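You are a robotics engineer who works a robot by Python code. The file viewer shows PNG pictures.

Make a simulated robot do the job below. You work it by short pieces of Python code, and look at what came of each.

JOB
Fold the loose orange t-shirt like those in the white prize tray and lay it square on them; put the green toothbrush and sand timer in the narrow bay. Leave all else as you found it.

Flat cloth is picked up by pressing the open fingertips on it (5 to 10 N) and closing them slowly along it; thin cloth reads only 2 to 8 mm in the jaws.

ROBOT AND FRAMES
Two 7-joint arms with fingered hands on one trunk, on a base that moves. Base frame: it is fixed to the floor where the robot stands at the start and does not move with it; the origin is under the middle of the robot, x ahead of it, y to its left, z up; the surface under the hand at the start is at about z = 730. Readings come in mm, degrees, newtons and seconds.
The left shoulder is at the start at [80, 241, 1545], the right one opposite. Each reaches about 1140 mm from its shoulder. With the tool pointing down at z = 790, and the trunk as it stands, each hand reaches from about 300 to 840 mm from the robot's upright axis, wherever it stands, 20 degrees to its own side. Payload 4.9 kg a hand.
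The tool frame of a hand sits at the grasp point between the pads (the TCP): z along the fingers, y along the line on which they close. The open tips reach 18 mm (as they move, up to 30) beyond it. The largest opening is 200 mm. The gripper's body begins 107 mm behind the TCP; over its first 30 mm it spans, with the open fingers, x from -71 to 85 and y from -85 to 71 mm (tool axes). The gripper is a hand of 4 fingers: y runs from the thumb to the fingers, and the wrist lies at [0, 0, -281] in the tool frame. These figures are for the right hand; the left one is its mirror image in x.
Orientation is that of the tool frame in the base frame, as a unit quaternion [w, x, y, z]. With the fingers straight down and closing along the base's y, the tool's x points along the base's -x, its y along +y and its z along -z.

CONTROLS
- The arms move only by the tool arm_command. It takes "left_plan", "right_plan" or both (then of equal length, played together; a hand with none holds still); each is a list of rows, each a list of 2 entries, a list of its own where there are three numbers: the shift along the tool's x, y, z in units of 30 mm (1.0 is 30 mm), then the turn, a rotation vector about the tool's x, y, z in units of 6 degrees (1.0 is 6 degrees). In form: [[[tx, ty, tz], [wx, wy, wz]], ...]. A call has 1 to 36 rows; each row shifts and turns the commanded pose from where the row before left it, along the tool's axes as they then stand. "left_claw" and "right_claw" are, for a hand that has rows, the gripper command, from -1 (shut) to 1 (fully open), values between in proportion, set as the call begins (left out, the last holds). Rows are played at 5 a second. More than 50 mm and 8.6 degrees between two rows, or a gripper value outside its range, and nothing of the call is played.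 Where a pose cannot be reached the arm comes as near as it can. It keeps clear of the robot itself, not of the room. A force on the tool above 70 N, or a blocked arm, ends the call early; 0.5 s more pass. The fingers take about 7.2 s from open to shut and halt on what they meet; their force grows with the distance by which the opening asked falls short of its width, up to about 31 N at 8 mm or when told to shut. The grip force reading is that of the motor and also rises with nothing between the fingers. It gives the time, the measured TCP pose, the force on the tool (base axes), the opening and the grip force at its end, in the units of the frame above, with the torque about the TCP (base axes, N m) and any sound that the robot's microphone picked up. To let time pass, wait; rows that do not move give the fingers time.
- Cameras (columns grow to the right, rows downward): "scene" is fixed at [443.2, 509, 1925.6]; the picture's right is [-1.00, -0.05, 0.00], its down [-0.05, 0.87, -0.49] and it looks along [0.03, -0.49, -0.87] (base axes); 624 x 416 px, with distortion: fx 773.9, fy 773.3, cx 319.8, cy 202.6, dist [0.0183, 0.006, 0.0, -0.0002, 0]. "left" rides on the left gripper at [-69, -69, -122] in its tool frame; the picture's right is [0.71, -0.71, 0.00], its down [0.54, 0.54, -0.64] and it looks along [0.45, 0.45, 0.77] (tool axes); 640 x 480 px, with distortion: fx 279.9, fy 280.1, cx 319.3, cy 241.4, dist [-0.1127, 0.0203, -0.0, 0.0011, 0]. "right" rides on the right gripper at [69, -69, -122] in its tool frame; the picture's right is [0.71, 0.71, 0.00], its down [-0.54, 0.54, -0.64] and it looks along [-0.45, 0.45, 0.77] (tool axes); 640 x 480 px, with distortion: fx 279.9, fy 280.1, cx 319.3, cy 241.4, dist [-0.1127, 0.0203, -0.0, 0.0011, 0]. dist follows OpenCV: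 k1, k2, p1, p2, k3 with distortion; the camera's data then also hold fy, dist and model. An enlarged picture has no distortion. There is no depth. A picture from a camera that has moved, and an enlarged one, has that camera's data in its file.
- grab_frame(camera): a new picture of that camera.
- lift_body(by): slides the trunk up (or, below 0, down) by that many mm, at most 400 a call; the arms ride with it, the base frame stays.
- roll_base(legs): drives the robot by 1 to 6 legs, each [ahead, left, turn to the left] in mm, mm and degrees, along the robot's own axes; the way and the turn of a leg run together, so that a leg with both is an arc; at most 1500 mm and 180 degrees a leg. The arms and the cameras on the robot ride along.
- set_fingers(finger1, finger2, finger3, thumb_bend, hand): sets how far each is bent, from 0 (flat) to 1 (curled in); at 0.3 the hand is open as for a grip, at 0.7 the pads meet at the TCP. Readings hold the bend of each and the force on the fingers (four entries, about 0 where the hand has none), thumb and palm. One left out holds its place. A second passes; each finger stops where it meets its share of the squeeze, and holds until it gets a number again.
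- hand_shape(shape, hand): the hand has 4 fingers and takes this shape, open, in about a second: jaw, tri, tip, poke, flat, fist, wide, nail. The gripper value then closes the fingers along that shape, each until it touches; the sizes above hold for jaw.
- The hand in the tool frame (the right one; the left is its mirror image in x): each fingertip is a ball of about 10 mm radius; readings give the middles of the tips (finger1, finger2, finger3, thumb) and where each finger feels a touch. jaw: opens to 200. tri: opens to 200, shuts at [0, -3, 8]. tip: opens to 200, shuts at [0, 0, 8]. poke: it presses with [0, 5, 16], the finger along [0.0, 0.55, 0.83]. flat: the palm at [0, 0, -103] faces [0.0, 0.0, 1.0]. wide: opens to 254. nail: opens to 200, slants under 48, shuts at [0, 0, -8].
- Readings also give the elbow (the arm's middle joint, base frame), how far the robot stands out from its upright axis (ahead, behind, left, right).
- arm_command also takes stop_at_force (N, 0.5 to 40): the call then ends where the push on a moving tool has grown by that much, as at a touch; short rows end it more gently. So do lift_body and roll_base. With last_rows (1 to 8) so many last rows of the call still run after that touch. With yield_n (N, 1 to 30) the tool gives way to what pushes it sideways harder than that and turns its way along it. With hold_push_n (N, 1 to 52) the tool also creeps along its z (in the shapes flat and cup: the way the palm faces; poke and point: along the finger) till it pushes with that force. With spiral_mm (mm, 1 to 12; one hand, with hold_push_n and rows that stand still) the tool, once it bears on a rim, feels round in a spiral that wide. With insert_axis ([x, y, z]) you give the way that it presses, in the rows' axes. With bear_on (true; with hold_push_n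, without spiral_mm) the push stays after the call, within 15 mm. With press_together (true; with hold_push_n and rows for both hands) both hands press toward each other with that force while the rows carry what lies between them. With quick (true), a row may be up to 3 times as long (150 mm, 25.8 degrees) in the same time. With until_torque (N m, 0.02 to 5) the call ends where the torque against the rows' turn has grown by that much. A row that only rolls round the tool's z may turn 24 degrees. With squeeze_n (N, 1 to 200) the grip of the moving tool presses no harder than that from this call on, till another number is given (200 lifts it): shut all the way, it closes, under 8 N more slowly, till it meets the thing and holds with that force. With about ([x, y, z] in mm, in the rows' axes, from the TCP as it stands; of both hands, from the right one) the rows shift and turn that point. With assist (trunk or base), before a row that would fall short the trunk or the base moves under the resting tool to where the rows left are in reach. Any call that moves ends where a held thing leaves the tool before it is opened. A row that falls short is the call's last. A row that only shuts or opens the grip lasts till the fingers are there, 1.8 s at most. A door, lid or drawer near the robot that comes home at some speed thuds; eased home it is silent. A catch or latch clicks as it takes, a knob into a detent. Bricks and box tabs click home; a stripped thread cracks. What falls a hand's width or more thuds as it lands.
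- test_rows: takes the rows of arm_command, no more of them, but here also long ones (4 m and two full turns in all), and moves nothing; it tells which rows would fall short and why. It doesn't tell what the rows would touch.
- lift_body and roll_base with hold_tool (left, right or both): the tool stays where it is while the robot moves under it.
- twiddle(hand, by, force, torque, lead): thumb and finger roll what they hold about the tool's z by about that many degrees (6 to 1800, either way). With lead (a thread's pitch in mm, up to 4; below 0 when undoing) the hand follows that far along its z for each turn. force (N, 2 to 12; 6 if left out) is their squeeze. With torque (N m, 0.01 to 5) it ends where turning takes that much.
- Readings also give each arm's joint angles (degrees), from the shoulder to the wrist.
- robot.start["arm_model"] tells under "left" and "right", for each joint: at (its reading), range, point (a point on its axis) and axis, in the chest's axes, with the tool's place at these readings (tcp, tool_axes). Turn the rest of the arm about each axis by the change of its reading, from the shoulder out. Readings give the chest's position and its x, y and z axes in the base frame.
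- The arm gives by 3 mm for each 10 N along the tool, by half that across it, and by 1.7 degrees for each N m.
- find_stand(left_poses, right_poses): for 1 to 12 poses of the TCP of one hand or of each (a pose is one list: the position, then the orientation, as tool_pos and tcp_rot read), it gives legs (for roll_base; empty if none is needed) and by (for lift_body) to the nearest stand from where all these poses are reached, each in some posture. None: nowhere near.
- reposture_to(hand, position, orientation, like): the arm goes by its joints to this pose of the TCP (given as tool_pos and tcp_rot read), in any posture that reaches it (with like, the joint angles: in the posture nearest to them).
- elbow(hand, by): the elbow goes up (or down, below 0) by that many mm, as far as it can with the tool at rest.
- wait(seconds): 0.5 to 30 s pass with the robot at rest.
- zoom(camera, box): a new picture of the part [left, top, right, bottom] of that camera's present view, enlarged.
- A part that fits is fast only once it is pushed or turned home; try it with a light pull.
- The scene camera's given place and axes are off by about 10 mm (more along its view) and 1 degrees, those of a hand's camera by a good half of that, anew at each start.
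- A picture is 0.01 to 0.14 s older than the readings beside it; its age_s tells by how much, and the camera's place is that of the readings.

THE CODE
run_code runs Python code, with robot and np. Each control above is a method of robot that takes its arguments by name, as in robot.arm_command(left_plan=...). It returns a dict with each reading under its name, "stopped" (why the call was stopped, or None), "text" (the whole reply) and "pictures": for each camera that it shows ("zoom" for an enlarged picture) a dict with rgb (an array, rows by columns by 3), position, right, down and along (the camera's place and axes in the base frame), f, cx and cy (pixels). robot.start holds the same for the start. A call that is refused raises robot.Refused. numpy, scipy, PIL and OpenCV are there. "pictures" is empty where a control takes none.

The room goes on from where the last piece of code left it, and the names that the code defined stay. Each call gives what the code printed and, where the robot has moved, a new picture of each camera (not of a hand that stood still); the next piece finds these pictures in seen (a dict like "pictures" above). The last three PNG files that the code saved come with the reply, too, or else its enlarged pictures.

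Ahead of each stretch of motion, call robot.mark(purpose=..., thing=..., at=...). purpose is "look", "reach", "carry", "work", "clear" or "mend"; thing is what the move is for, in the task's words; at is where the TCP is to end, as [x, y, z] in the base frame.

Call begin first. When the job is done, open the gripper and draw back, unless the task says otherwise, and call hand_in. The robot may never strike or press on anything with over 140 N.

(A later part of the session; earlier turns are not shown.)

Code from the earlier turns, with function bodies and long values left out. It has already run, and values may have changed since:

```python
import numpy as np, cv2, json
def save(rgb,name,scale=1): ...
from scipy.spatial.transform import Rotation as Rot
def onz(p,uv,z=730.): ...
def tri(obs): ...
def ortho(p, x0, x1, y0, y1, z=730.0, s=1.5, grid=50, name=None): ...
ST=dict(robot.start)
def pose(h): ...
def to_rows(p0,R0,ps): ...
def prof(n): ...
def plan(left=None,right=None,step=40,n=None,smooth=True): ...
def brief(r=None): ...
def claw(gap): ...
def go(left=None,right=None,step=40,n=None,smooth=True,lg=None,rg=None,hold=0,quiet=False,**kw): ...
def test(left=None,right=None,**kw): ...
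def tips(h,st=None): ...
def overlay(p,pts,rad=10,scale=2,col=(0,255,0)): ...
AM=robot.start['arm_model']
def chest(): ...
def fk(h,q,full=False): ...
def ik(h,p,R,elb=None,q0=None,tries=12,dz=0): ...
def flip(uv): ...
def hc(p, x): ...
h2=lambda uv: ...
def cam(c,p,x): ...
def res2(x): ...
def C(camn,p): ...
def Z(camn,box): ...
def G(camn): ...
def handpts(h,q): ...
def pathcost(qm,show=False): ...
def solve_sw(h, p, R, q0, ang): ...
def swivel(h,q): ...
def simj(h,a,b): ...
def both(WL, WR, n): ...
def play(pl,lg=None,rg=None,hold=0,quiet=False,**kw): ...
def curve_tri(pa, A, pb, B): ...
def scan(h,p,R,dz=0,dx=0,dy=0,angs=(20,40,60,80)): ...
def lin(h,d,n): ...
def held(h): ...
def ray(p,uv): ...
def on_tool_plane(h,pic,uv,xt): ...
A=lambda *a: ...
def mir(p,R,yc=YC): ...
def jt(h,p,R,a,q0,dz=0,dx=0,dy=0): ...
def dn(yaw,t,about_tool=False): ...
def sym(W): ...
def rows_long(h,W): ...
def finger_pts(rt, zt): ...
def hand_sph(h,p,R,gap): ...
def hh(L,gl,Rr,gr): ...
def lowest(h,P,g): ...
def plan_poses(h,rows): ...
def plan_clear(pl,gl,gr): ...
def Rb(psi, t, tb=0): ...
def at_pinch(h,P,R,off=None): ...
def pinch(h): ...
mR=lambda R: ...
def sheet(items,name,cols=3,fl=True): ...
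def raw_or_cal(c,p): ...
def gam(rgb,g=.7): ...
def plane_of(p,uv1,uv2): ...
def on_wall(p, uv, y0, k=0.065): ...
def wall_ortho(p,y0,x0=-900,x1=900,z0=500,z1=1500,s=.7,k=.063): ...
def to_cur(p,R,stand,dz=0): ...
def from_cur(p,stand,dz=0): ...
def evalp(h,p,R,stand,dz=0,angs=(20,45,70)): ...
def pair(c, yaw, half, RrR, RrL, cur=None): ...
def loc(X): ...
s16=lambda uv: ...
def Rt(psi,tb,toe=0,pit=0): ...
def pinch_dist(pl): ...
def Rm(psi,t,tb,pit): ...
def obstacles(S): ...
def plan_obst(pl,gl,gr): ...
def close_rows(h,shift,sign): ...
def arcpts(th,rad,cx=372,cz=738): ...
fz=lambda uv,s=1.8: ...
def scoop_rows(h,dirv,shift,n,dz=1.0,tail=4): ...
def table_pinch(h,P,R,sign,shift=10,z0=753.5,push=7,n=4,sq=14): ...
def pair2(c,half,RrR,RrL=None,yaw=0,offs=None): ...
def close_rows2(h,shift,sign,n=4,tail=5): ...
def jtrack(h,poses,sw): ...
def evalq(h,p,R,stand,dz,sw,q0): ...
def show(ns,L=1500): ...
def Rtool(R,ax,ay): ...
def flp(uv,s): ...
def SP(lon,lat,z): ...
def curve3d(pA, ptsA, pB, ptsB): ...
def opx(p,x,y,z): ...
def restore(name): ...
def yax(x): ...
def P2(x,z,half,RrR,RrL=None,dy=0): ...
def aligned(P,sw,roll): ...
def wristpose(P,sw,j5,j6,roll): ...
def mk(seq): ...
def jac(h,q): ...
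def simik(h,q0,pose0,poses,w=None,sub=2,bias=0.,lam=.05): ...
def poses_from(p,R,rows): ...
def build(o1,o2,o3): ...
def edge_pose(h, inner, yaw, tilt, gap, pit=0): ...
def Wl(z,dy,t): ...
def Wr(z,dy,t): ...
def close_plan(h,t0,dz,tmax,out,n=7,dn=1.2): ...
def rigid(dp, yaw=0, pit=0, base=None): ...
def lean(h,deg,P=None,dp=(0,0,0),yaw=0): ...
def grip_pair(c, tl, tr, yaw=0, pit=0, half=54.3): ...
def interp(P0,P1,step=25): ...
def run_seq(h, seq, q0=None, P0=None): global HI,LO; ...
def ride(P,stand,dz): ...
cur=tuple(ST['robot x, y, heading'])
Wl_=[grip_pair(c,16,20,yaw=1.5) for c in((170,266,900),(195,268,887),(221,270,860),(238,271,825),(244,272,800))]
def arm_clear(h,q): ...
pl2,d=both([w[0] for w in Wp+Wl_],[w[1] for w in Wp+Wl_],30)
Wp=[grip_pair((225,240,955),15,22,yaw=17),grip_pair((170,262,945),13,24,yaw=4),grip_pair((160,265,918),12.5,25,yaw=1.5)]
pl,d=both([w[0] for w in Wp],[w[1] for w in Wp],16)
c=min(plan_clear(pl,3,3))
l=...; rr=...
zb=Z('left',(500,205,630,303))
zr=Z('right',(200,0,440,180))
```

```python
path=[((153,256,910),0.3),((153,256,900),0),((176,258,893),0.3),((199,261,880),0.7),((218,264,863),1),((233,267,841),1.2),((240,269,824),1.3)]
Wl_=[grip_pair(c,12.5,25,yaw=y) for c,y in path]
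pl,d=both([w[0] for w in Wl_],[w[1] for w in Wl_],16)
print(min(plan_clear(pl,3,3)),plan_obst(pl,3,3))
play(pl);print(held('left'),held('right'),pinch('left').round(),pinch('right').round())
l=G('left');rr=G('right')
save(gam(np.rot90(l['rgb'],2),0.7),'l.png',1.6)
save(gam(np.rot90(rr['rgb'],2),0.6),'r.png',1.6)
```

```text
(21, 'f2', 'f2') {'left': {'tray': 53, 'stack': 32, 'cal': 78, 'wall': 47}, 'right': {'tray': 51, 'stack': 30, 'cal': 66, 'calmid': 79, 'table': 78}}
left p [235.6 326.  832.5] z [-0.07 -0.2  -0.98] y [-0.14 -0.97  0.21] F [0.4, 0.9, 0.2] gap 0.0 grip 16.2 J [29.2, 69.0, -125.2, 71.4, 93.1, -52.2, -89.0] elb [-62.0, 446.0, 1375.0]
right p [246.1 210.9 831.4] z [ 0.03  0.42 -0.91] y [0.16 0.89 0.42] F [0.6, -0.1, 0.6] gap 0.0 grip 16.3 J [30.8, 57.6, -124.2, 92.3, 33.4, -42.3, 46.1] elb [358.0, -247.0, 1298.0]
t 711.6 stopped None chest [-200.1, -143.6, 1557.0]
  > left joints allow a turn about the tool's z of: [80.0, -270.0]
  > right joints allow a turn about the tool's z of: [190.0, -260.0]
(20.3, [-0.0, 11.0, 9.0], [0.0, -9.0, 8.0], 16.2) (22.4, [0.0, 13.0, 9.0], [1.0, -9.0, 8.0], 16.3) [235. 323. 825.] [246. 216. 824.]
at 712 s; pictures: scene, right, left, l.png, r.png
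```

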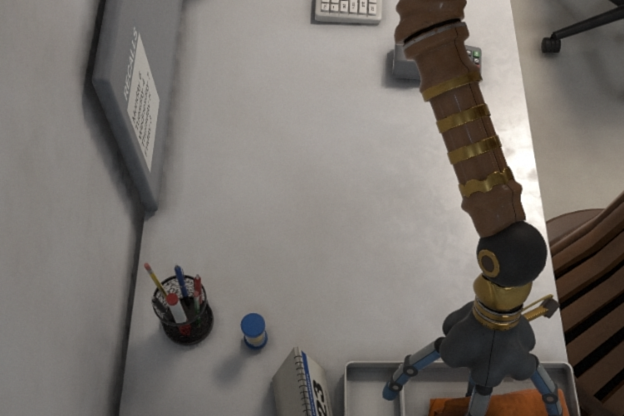

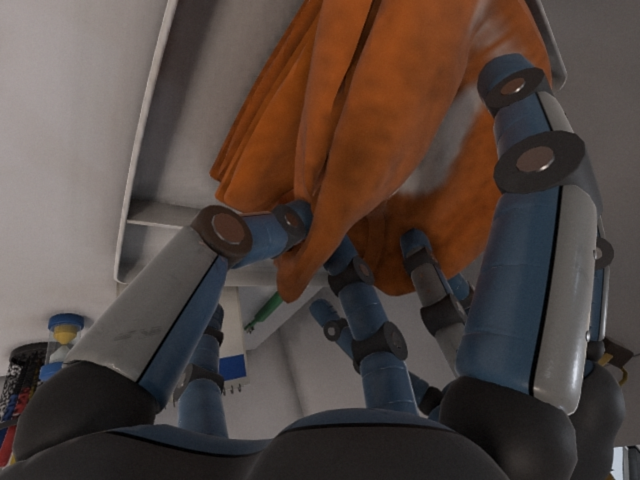

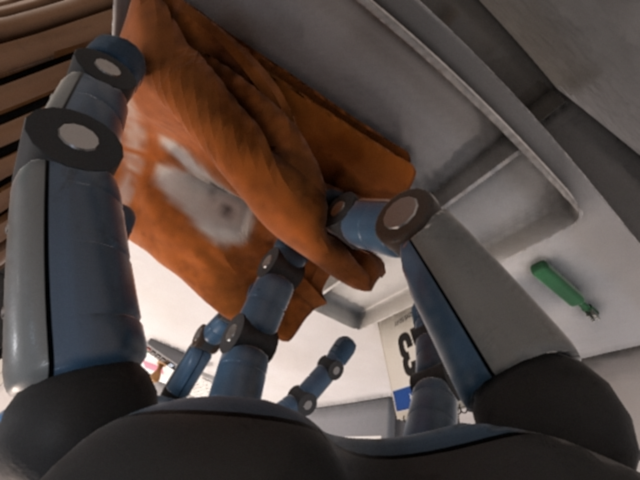

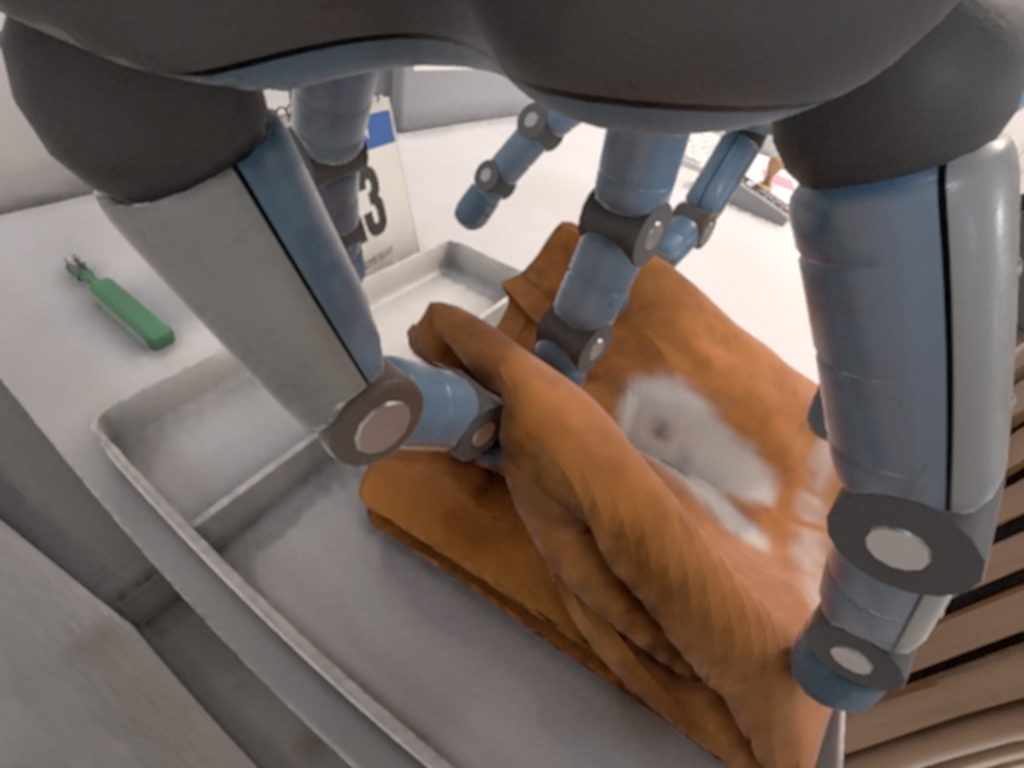

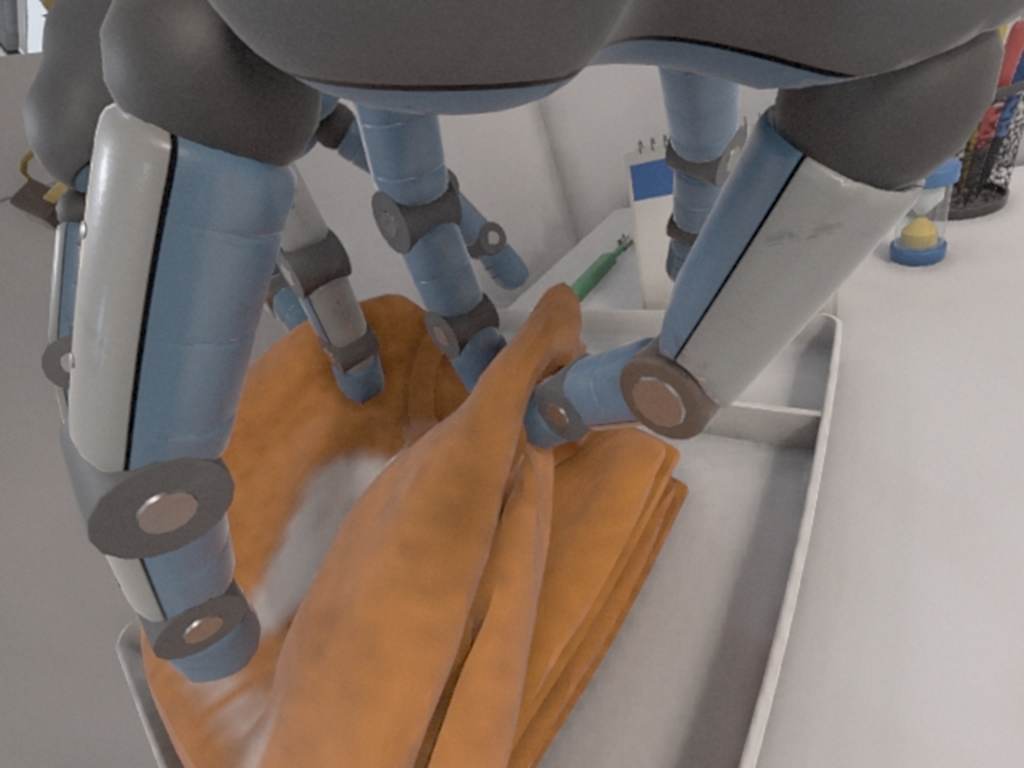

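```python
save(gam(ortho(l,60,360,150,400,z=785,s=3.5,grid=20),0.7),'o1.png')
save(gam(ortho(rr,60,360,130,380,z=785,s=3.5,grid=20),0.6),'o2.png')
zs=Z('scene',(415,340,600,415));save(gam(zs['rgb'],0.6),'zs.png',1.6)
for z in (778,790):
    print(z,'L bottom edge',onz(l,[fz(u,1.6) for u in((555,590),(590,645),(640,700),(700,745),(735,767))],z).round().tolist(),'fold',onz(l,[fz((815,765),1.6),fz((832,715),1.6)],z).round().tolist())
    print(z,'R bottom edge',onz(rr,[fz(u,1.6) for u in((553,470),(545,560),(528,660),(513,765))],z).round().tolist(),'fold',onz(rr,[fz((142,640),1.6),fz((150,700),1.6),fz((185,765),1.6)],z).round().tolist())
print('stack L',onz(l,[fz(u,1.6) for u in((362,497),(450,560),(560,635))],770).round().tolist(),'stack R',onz(rr,[fz(u,1.6) for u in((665,450),(620,550),(530,710))],773).round().tolist())
```

```text
778 L bottom edge [[194.0, 344.0, 778.0], [174.0, 353.0, 778.0], [151.0, 358.0, 778.0], [128.0, 358.0, 778.0], [115.0, 357.0, 778.0]] fold [[90.0, 341.0, 778.0], [86.0, 321.0, 778.0]]
778 R bottom edge [[253.0, 221.0, 778.0], [215.0, 198.0, 778.0], [183.0, 183.0, 778.0], [159.0, 169.0, 778.0]] fold [[88.0, 346.0, 778.0], [85.0, 306.0, 778.0], [89.0, 264.0, 778.0]]
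790 L bottom edge [[194.0, 350.0, 790.0], [175.0, 358.0, 790.0], [154.0, 363.0, 790.0], [133.0, 363.0, 790.0], [121.0, 362.0, 790.0]] fold [[97.0, 347.0, 790.0], [94.0, 328.0, 790.0]]
790 R bottom edge [[244.0, 211.0, 790.0], [210.0, 191.0, 790.0], [181.0, 176.0, 790.0], [159.0, 164.0, 790.0]] fold [[94.0, 325.0, 790.0], [91.0, 289.0, 790.0], [95.0, 251.0, 790.0]]
stack L [[278.0, 361.0, 770.0], [233.0, 357.0, 770.0], [183.0, 353.0, 770.0]] stack R [[283.0, 183.0, 773.0], [232.0, 178.0, 773.0], [173.0, 176.0, 773.0]]
at 713 s; pictures: o1.png, o2.png, zs.png
```

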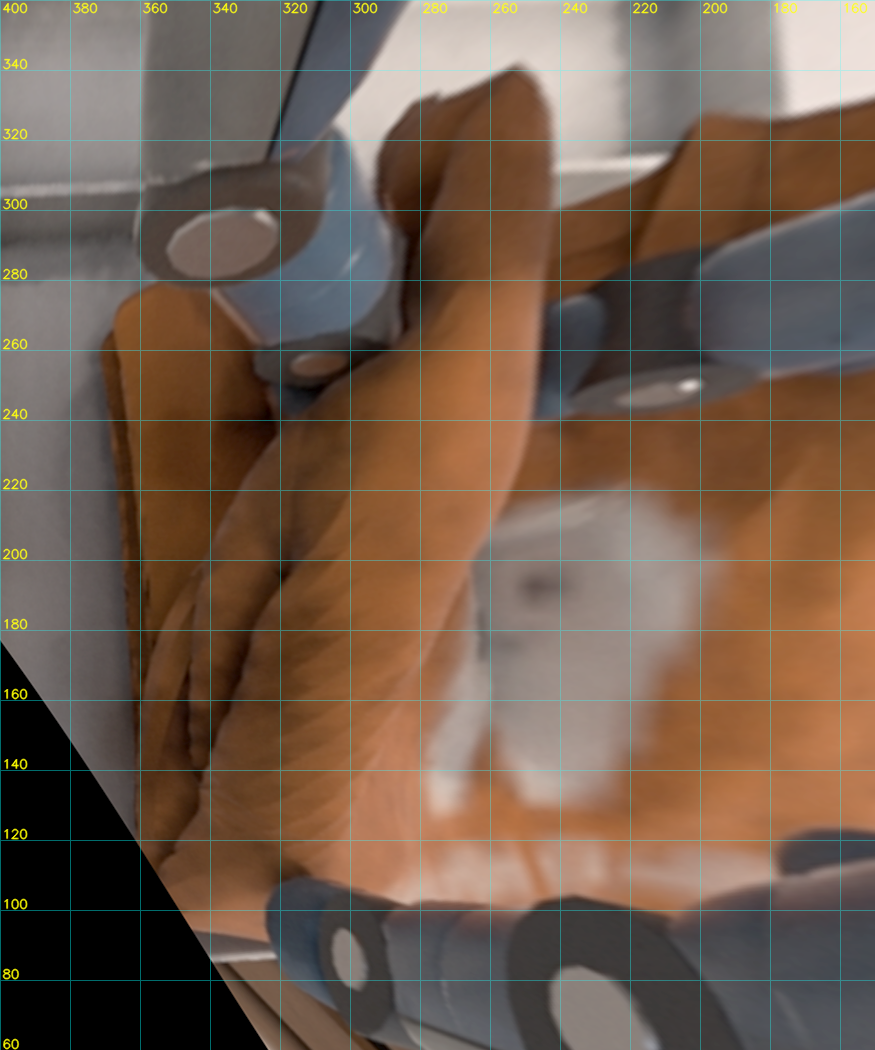

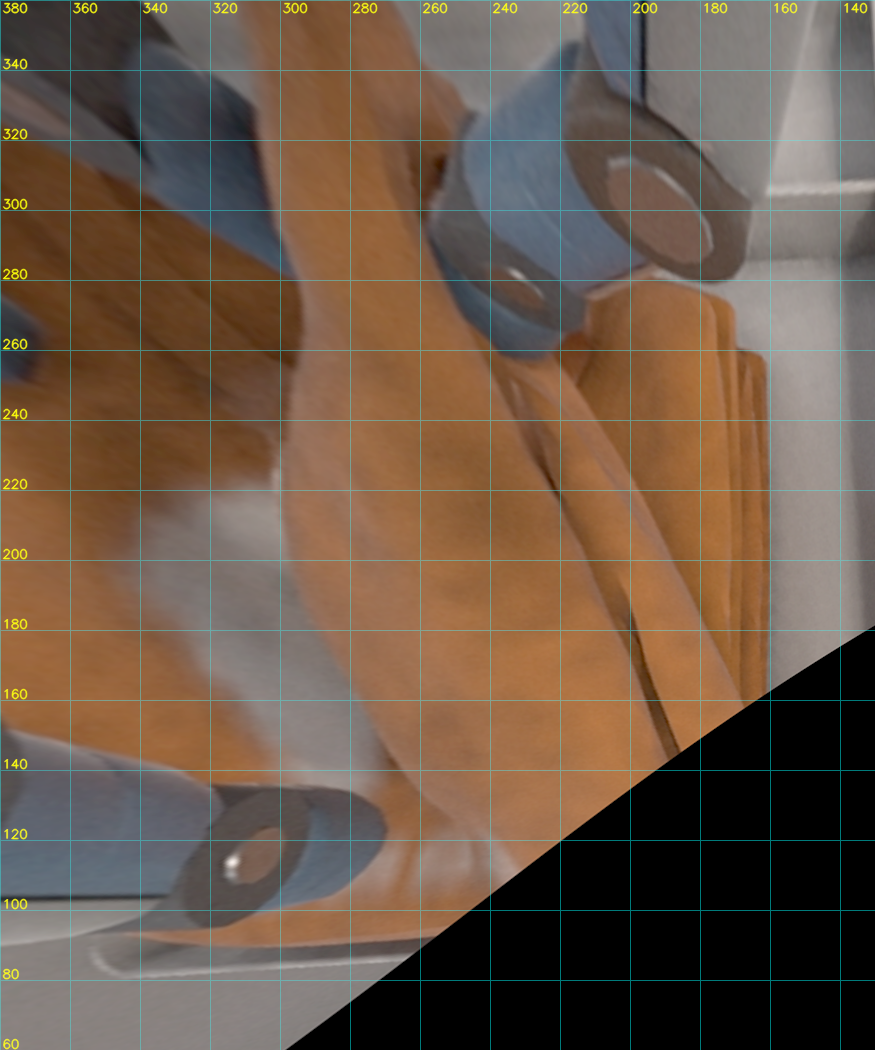

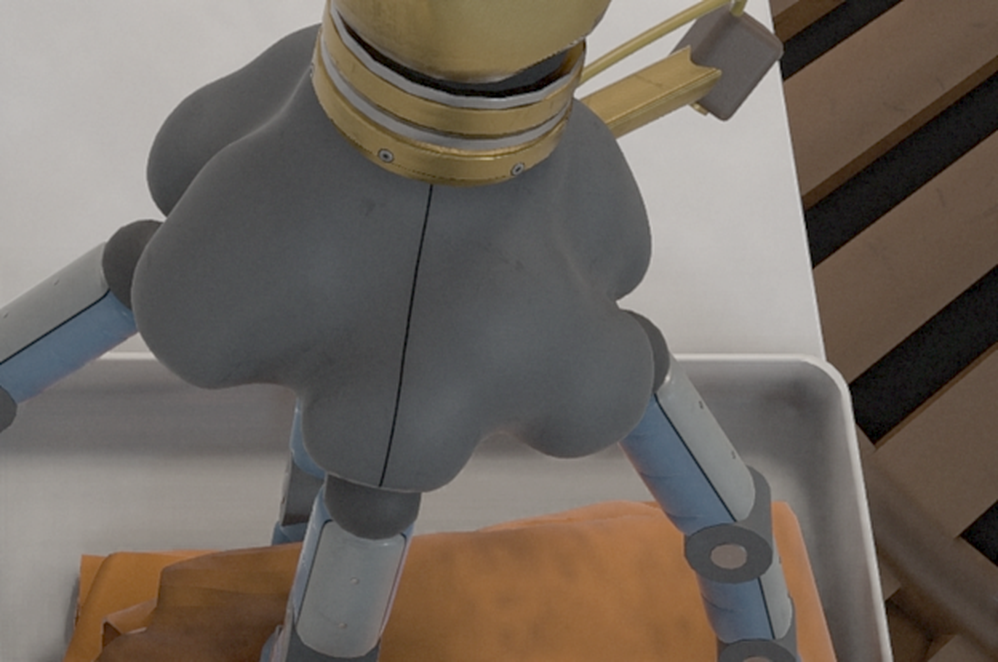

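```python
g=grip_pair((244,270.5,812),12.5,25,yaw=1.3)
pl,d=both([g[0]],[g[1]],3)
play(pl,quiet=True);print(pinch('left').round(),pinch('right').round())
def open_plan(h,t0,t1,out,z1,g1=42,n=9):
    i0=tips(h)[1];g0=held(h)[0]-20;s=1 if h=='left' else -1
    ref=edge_pose(h,i0,-8.7,t0,g0,2.5);d=Rot.from_euler('z',4,degrees=True).apply([0,s,0]);P=[];gs=[]
    for i in range(1,n+1):
        g=min(g0+5.56*max(i-1,0),g1);f=i/n;f2=max(i-1.5,0)/(n-1.5)
        P.append(edge_pose(h,i0+d*out*f2+A(0,0,(z1-i0[2])*f),-8.7,t0+(t1-t0)*min(1,f*1.15),g,2.5));gs.append(g)
    return to_rows(*ref,P),P,gs
rl,PL,gl_=open_plan('left',12.5,6,14,804);rr_,PR,gr_=open_plan('right',25,9,14,806)
for a,b,ga,gb in zip(PL,PR,gl_,gr_):
    ob=obstacles(np.concatenate([hand_sph('left',*a,ga)[0],hand_sph('right',*b,gb)[0]]))
    print(round(ga),hh(a,ga,b,gb)[0],(a[0]+a[1].apply([0,-10-ga/2,8])).round(),(b[0]+b[1].apply([0,-10-gb/2,8])).round(),{k:v for k,v in ob.items() if v<45})
plO={'left_plan':rl,'right_plan':rr_}
print(robot.test_rows(**plO)['text'].split('\n')[0])
LO,HI=np.array(AM['left']['range']).T
o=simik('left',ST['left_joint angles'],pose('left'),PL)[-1];print(o,arm_clear('left',o[0]))
```

```text
[238. 324. 812.] [248. 218. 812.]
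0 16 [239. 334. 809.] [247. 207. 807.] {'tray': 38, 'stack': 17}
6 16 [240. 340. 808.] [246. 201. 804.] {'tray': 36, 'stack': 15}
11 18 [241. 348. 806.] [245. 194. 802.] {'tray': 34, 'stack': 13, 'wall': 44}
17 20 [241. 355. 804.] [244. 186. 801.] {'tray': 32, 'stack': 11, 'wall': 41}
23 23 [242. 362. 803.] [244. 179. 800.] {'tray': 31, 'stack': 10, 'cal': 43, 'wall': 38}
28 25 [243. 370. 802.] [243. 171. 799.] {'tray': 30, 'stack': 9, 'cal': 40, 'wall': 35}
34 27 [243. 377. 801.] [242. 163. 798.] {'tray': 30, 'stack': 11, 'cal': 39, 'wall': 33}
39 31 [244. 385. 799.] [242. 156. 798.] {'tray': 30, 'stack': 15, 'cal': 39, 'wall': 29}
42 36 [244. 389. 798.] [242. 153. 797.] {'tray': 28, 'stack': 15, 'cal': 39, 'wall': 26}
every row is in reach
([27, 69, -128, 68, 88, -50, -86], 0.0, 111) [69.0, 12.0]
at 714 s; pictures: scene, right, left
```

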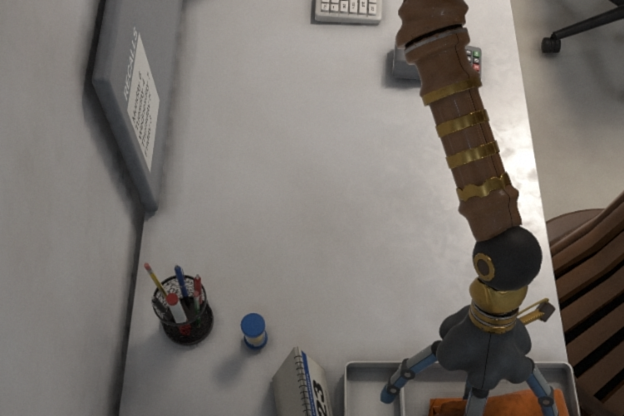

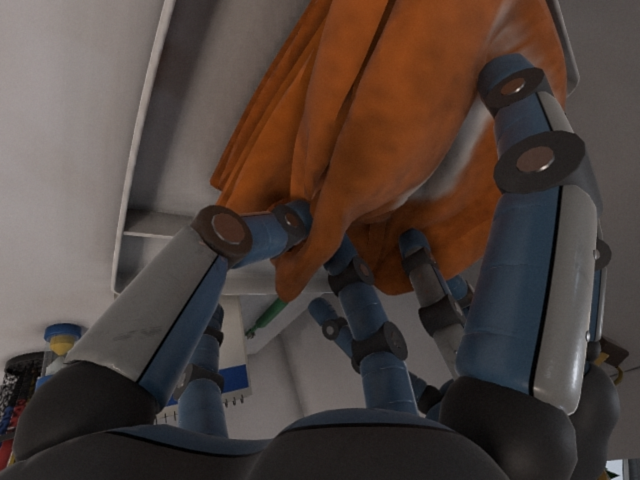

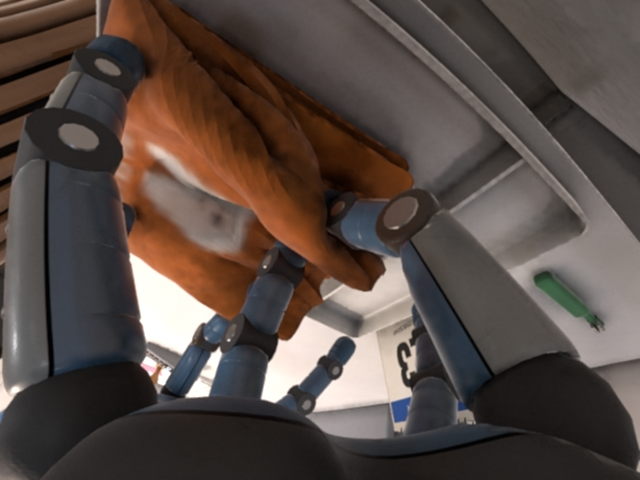

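```python
robot.mark(purpose='clear',thing='folded orange t-shirt on the stack',at=[243,271,810])
play(plO,lg=42,rg=42,hold=1)
print(tips('left').round().tolist(),tips('right').round().tolist())
l=G('left');rr=G('right')
save(gam(np.rot90(l['rgb'],2),0.7),'l.png',1.6)
save(gam(np.rot90(rr['rgb'],2),0.6),'r.png',1.6)
```

```text
left p [241.1 360.4 809. ] z [-0.06 -0.1  -0.99] y [-0.15 -0.98  0.11] F [0.3, 1.4, 0.3] gap 43.2 grip 0.0 J [27.8, 67.0, -124.9, 67.1, 86.4, -52.4, -87.3] elb [-57.0, 434.9, 1361.0]
right p [247.1 180.  809.7] z [-0.01  0.17 -0.99] y [0.16 0.97 0.16] F [0.0, 0.3, 1.4] gap 41.9 grip 0.0 J [22.0, 62.4, -125.0, 86.2, 54.4, -48.4, 38.4] elb [365.0, -188.0, 1329.0]
t 716.3 stopped None chest [-199.9, -143.4, 1557.2]
  > left joints allow a turn about the tool's z of: [80.0, -260.0]
  > right joints allow a turn about the tool's z of: [180.0, -230.0]
[[99.0, 384.0, 828.0], [236.0, 329.0, 805.0], [386.0, 339.0, 815.0], [244.0, 390.0, 798.0]] [[103.0, 200.0, 829.0], [252.0, 212.0, 807.0], [391.0, 156.0, 817.0], [242.0, 150.0, 797.0]]
at 716 s; pictures: scene, right, left, l.png, r.png
```

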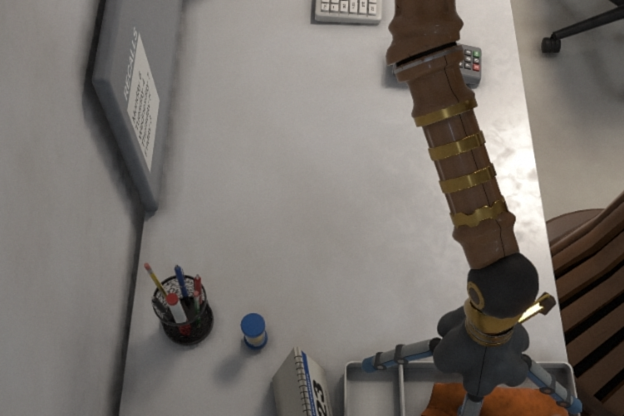

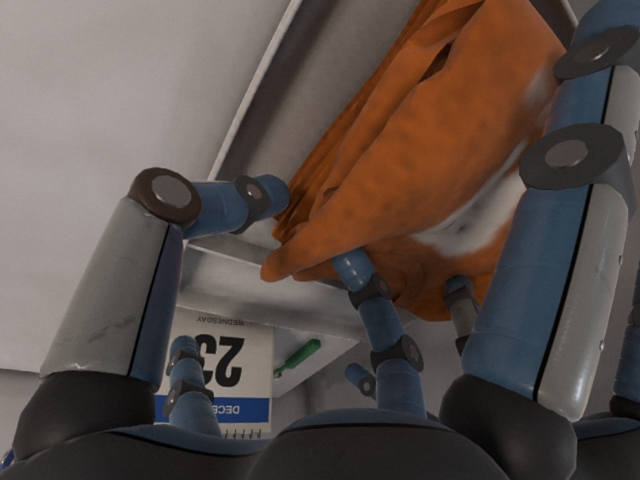

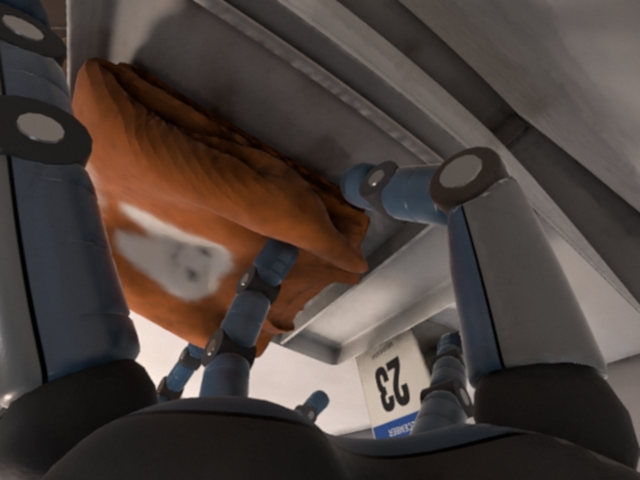

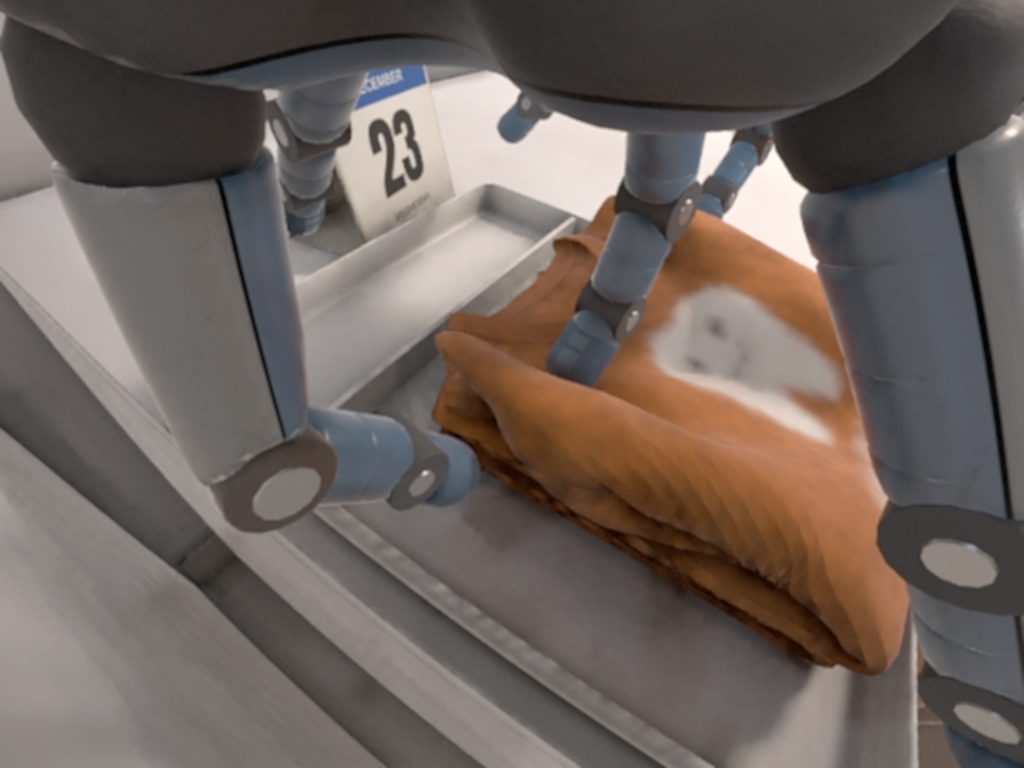

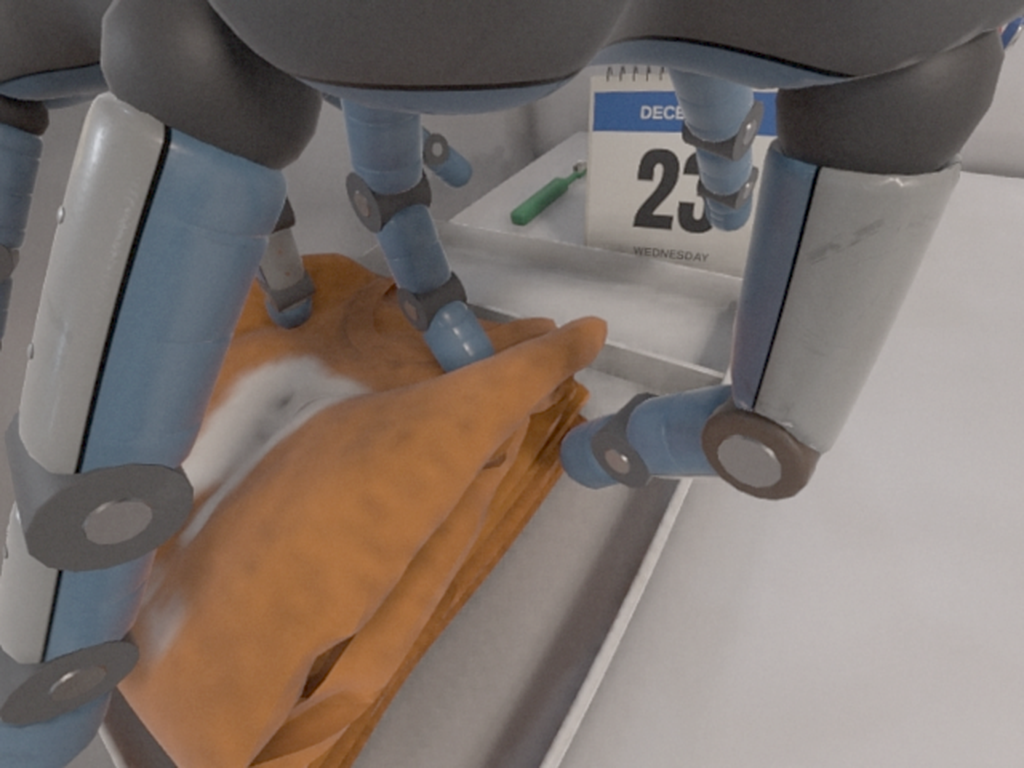

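```python
zl=Z('left',(60,45,400,300));save(gam(np.rot90(zl['rgb'],2),0.6),'zl.png',1.8)
zr=Z('right',(220,0,560,300));save(gam(np.rot90(zr['rgb'],2),0.6),'zr.png',1.8)
```

```text
at 716 s; pictures: zl.png, zr.png
```

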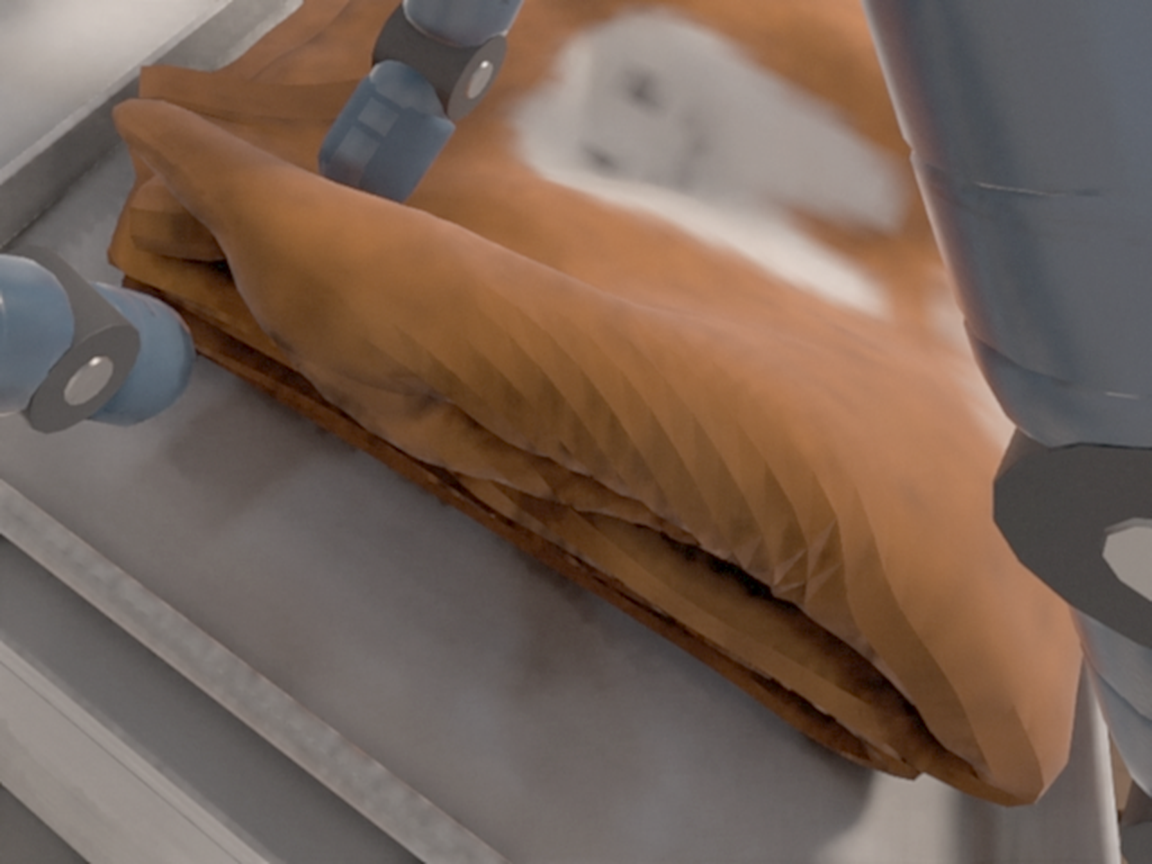

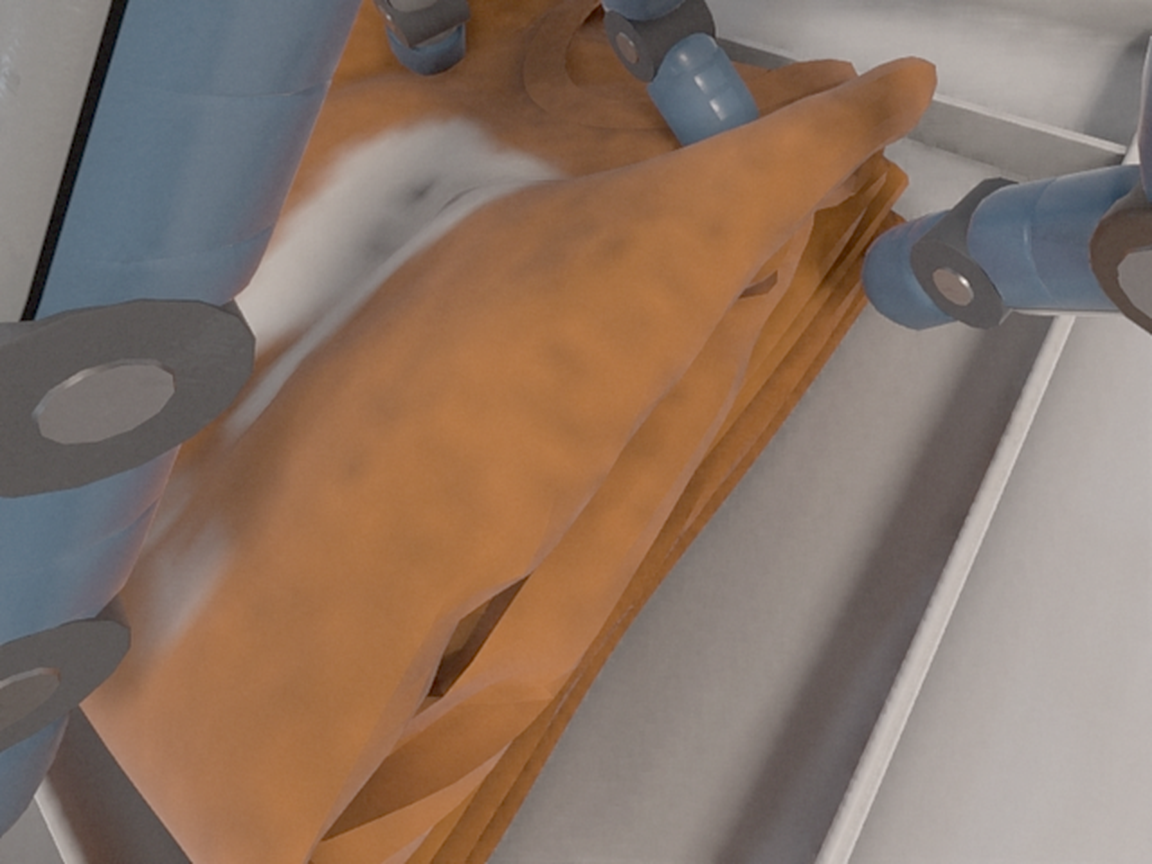

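```python
for k,a,b in[('R shoulder',(612,198),(603,322)),('eye',(716,325),(283,400)),('R neck',(555,240),(553,322)),('L shoulder',(437,337),(345,257))]:
    X,e=tri([(l,[fz(a,1.6)]),(rr,[fz(b,1.6)])]);print(k,X.round(),np.round(e,1))
zs=Z('scene',(400,350,600,415));save(gam(zs['rgb'],0.6),'zs.png',1.8)
```

```text
R shoulder [297. 176. 803.] [0.9 0.9]
eye [199. 262. 806.] [2. 2.]
R neck [313. 213. 780.] [0.6 0.6]
L shoulder [290. 347. 801.] [0.4 0.4]
at 716 s; pictures: zs.png
```

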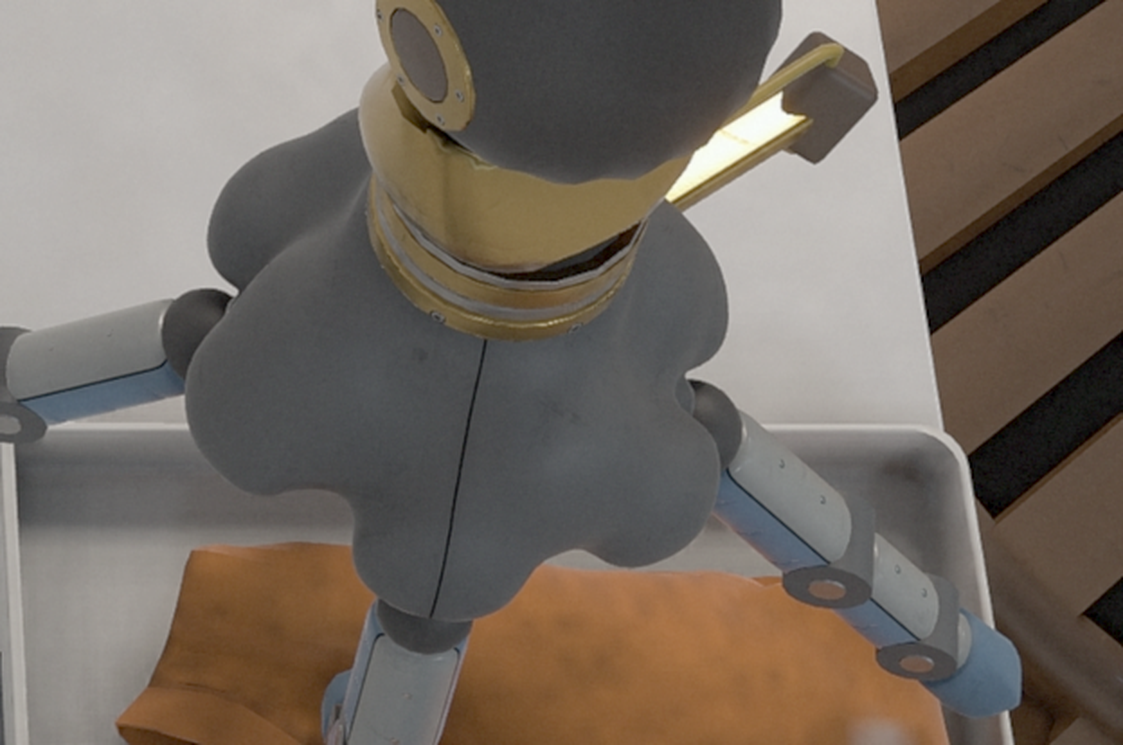

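```python
robot.mark(purpose='clear',thing='folded orange t-shirt on the stack',at=[243,271,925])
pL,RL=pose('left');pR,RR=pose('right')
WL=[(pL+A(0,-2,40),RL),(pL+A(0,-8,115),RL)];WR=[(pR+A(0,0,40),RR),(pR+A(0,-12,115),RR)]
pl,d=both(WL,WR,8)
print(min(plan_clear(pl,42,42)),plan_obst(pl,42,42))
play(pl)
l=G('left');rr=G('right')
save(gam(np.rot90(l['rgb'],2),0.7),'l.png',1.8)
save(gam(np.rot90(rr['rgb'],2),0.6),'r.png',1.8)
```

```text
(37, 'f2', 'f2') {'left': {'tray': 36, 'stack': 21, 'cal': 64, 'calmid': 72, 'wall': 25, 'table': 63}, 'right': {'tray': 35, 'stack': 22, 'cal': 42, 'calmid': 51, 'caltop': 71, 'table': 62}}
left p [240.4 352.3 923.7] z [-0.06 -0.1  -0.99] y [-0.15 -0.98  0.11] F [-0.1, 0.2, 0.0] gap 43.2 grip 0.1 J [32.8, 77.5, -122.8, 84.3, 86.3, -57.8, -78.5] elb [-74.0, 480.0, 1439.0]
right p [247.6 168.1 924.2] z [-0.01  0.17 -0.99] y [0.16 0.97 0.16] F [-0.1, 1.1, -0.6] gap 42.9 grip 0.0 J [27.2, 71.2, -121.7, 102.4, 57.0, -56.8, 42.5] elb [404.0, -217.0, 1393.0]
t 718.6 stopped None chest [-199.8, -143.2, 1557.4]
  > left joints allow a turn about the tool's z of: [90.0, -250.0]
  > right joints allow a turn about the tool's z of: [180.0, -230.0]
at 719 s; pictures: scene, right, left, l.png, r.png
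```

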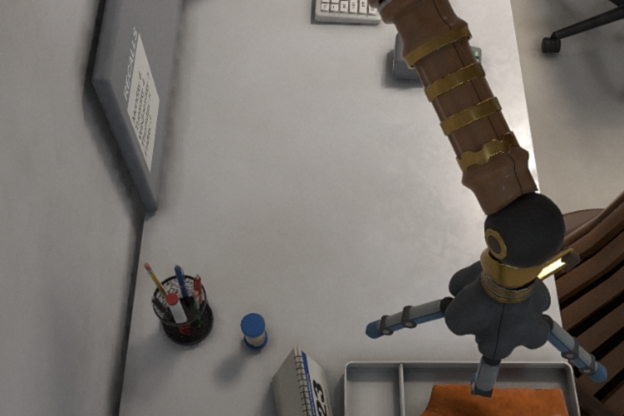

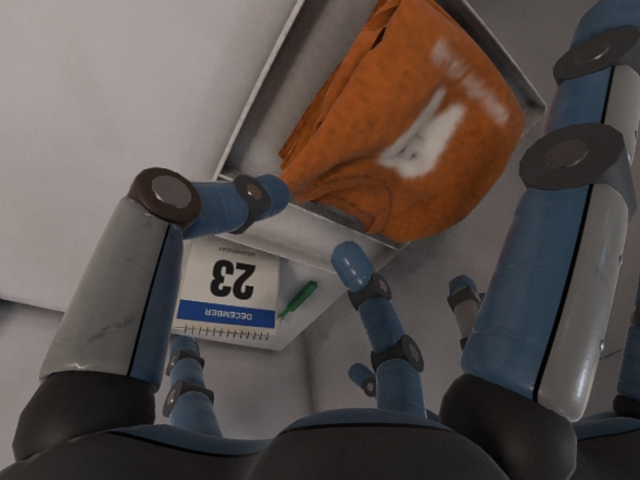

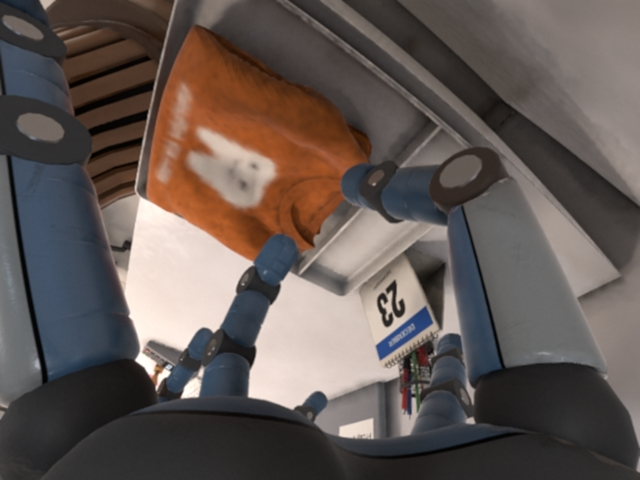

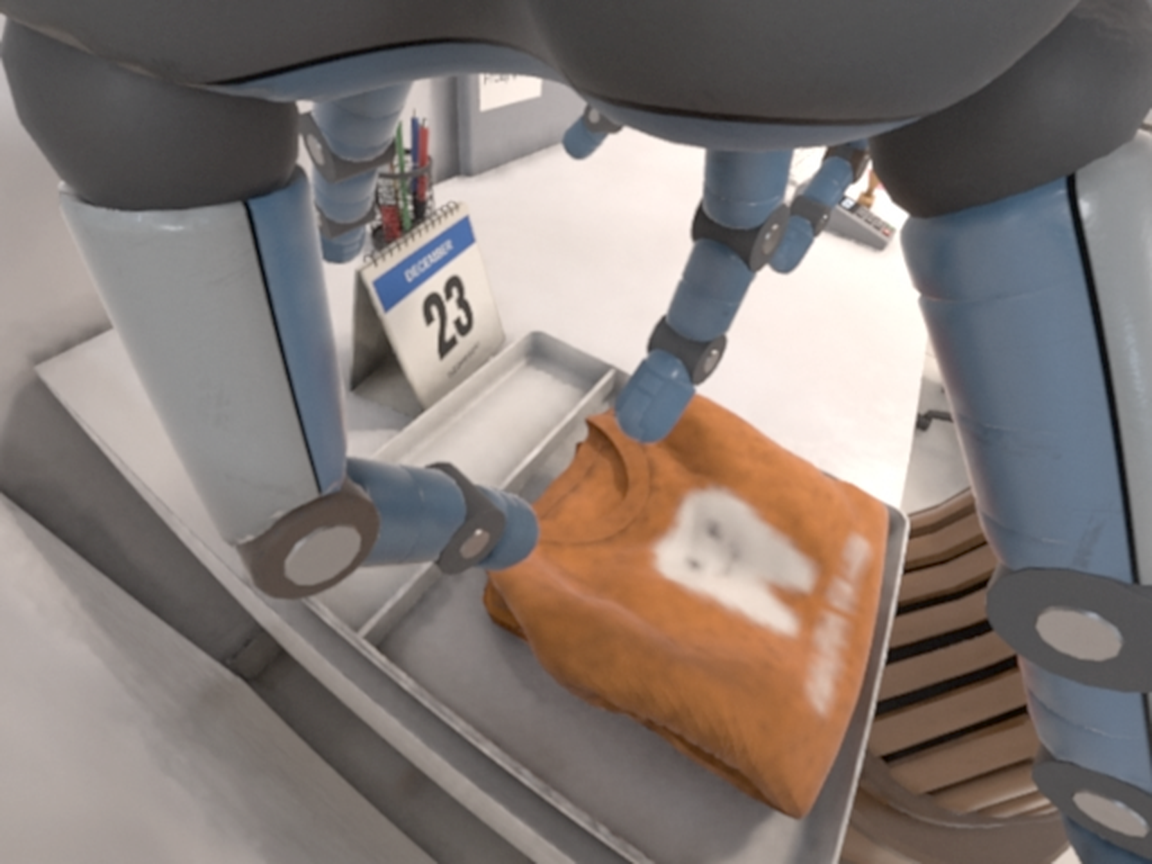

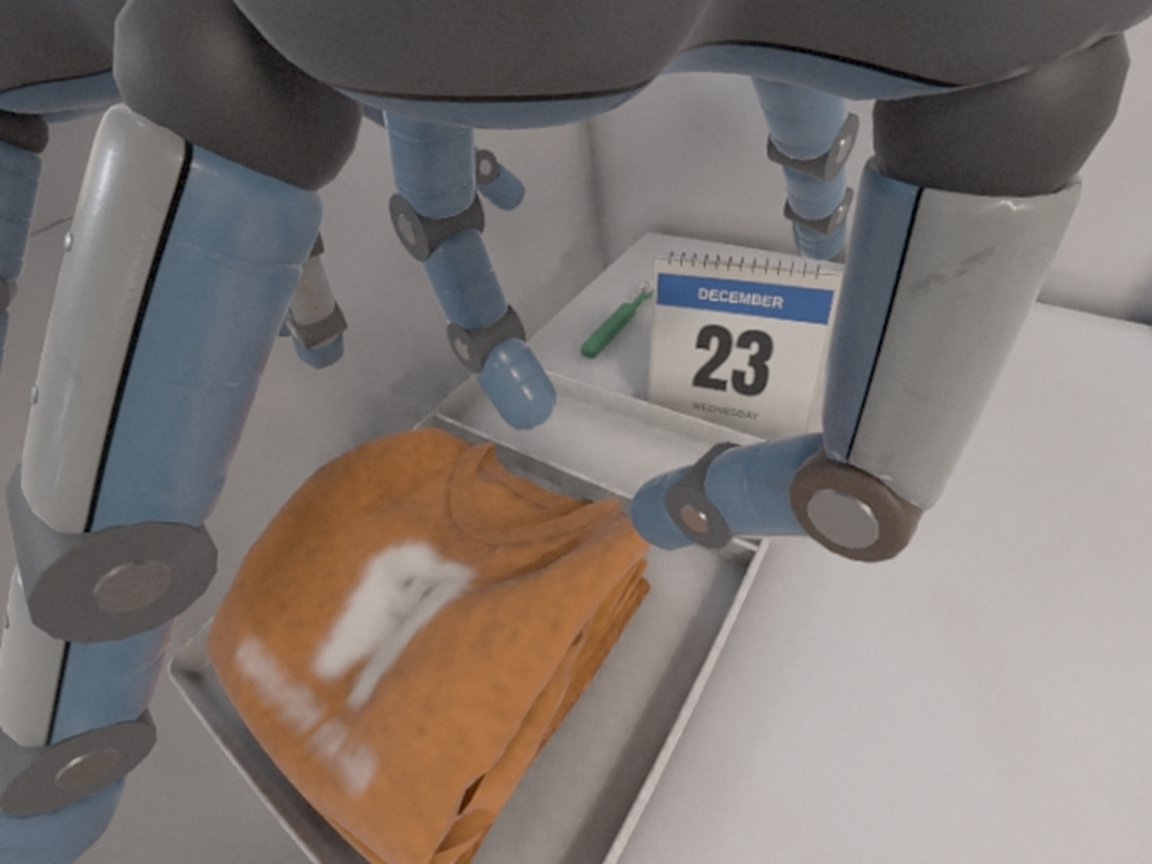

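```python
lF,rF=l,rr
def draw_stack(img,x0,x1,y0,y1,s):
    im=np.ascontiguousarray(img.astype(np.uint8))
    P=np.array([(102,171),(284,183),(308,231),(303,326),(277,361),(92,344)],float)
    pts=np.c_[(y1-P[:,1])*s,(x1-P[:,0])*s].astype(np.int32)
    cv2.polylines(im,[pts],True,(0,0,255),1);return im
save(draw_stack(gam(ortho(l,60,360,140,400,z=795,s=3.5,grid=20),0.7),60,360,140,400,3.5),'o1.png')
save(draw_stack(gam(ortho(rr,60,360,140,400,z=795,s=3.5,grid=20),0.6),60,360,140,400,3.5),'o2.png')
for k,a,b in[('eyeR',(716,530),(408,610)),('eyeL',(694,565),(405,581)),('footL',(793,630),(318,672)),('footR',(812,590),(352,703)),('textL',(820,708),(240,650)),('textR',(862,540),(365,785)),('neckR',(588,418),(622,497))]:
    X,e=tri([(l,[fz(a,1.8)]),(rr,[fz(b,1.8)])]);print(k,X.round(),np.round(e,1))
zs=Z('scene',(400,350,600,415));save(gam(zs['rgb'],0.6),'zs.png',1.8)
```

```text
eyeR [192. 259. 803.] [4.8 4.8]
eyeL [198. 281. 795.] [0.8 0.8]
footL [136. 281. 793.] [0.1 0.1]
footR [137. 252. 794.] [1.7 1.7]
textL [116. 317. 807.] [1. 1.]
textR [122. 211. 807.] [0. 0.]
neckR [315. 215. 780.] [3.3 3.3]
at 719 s; pictures: o1.png, o2.png, zs.png
```

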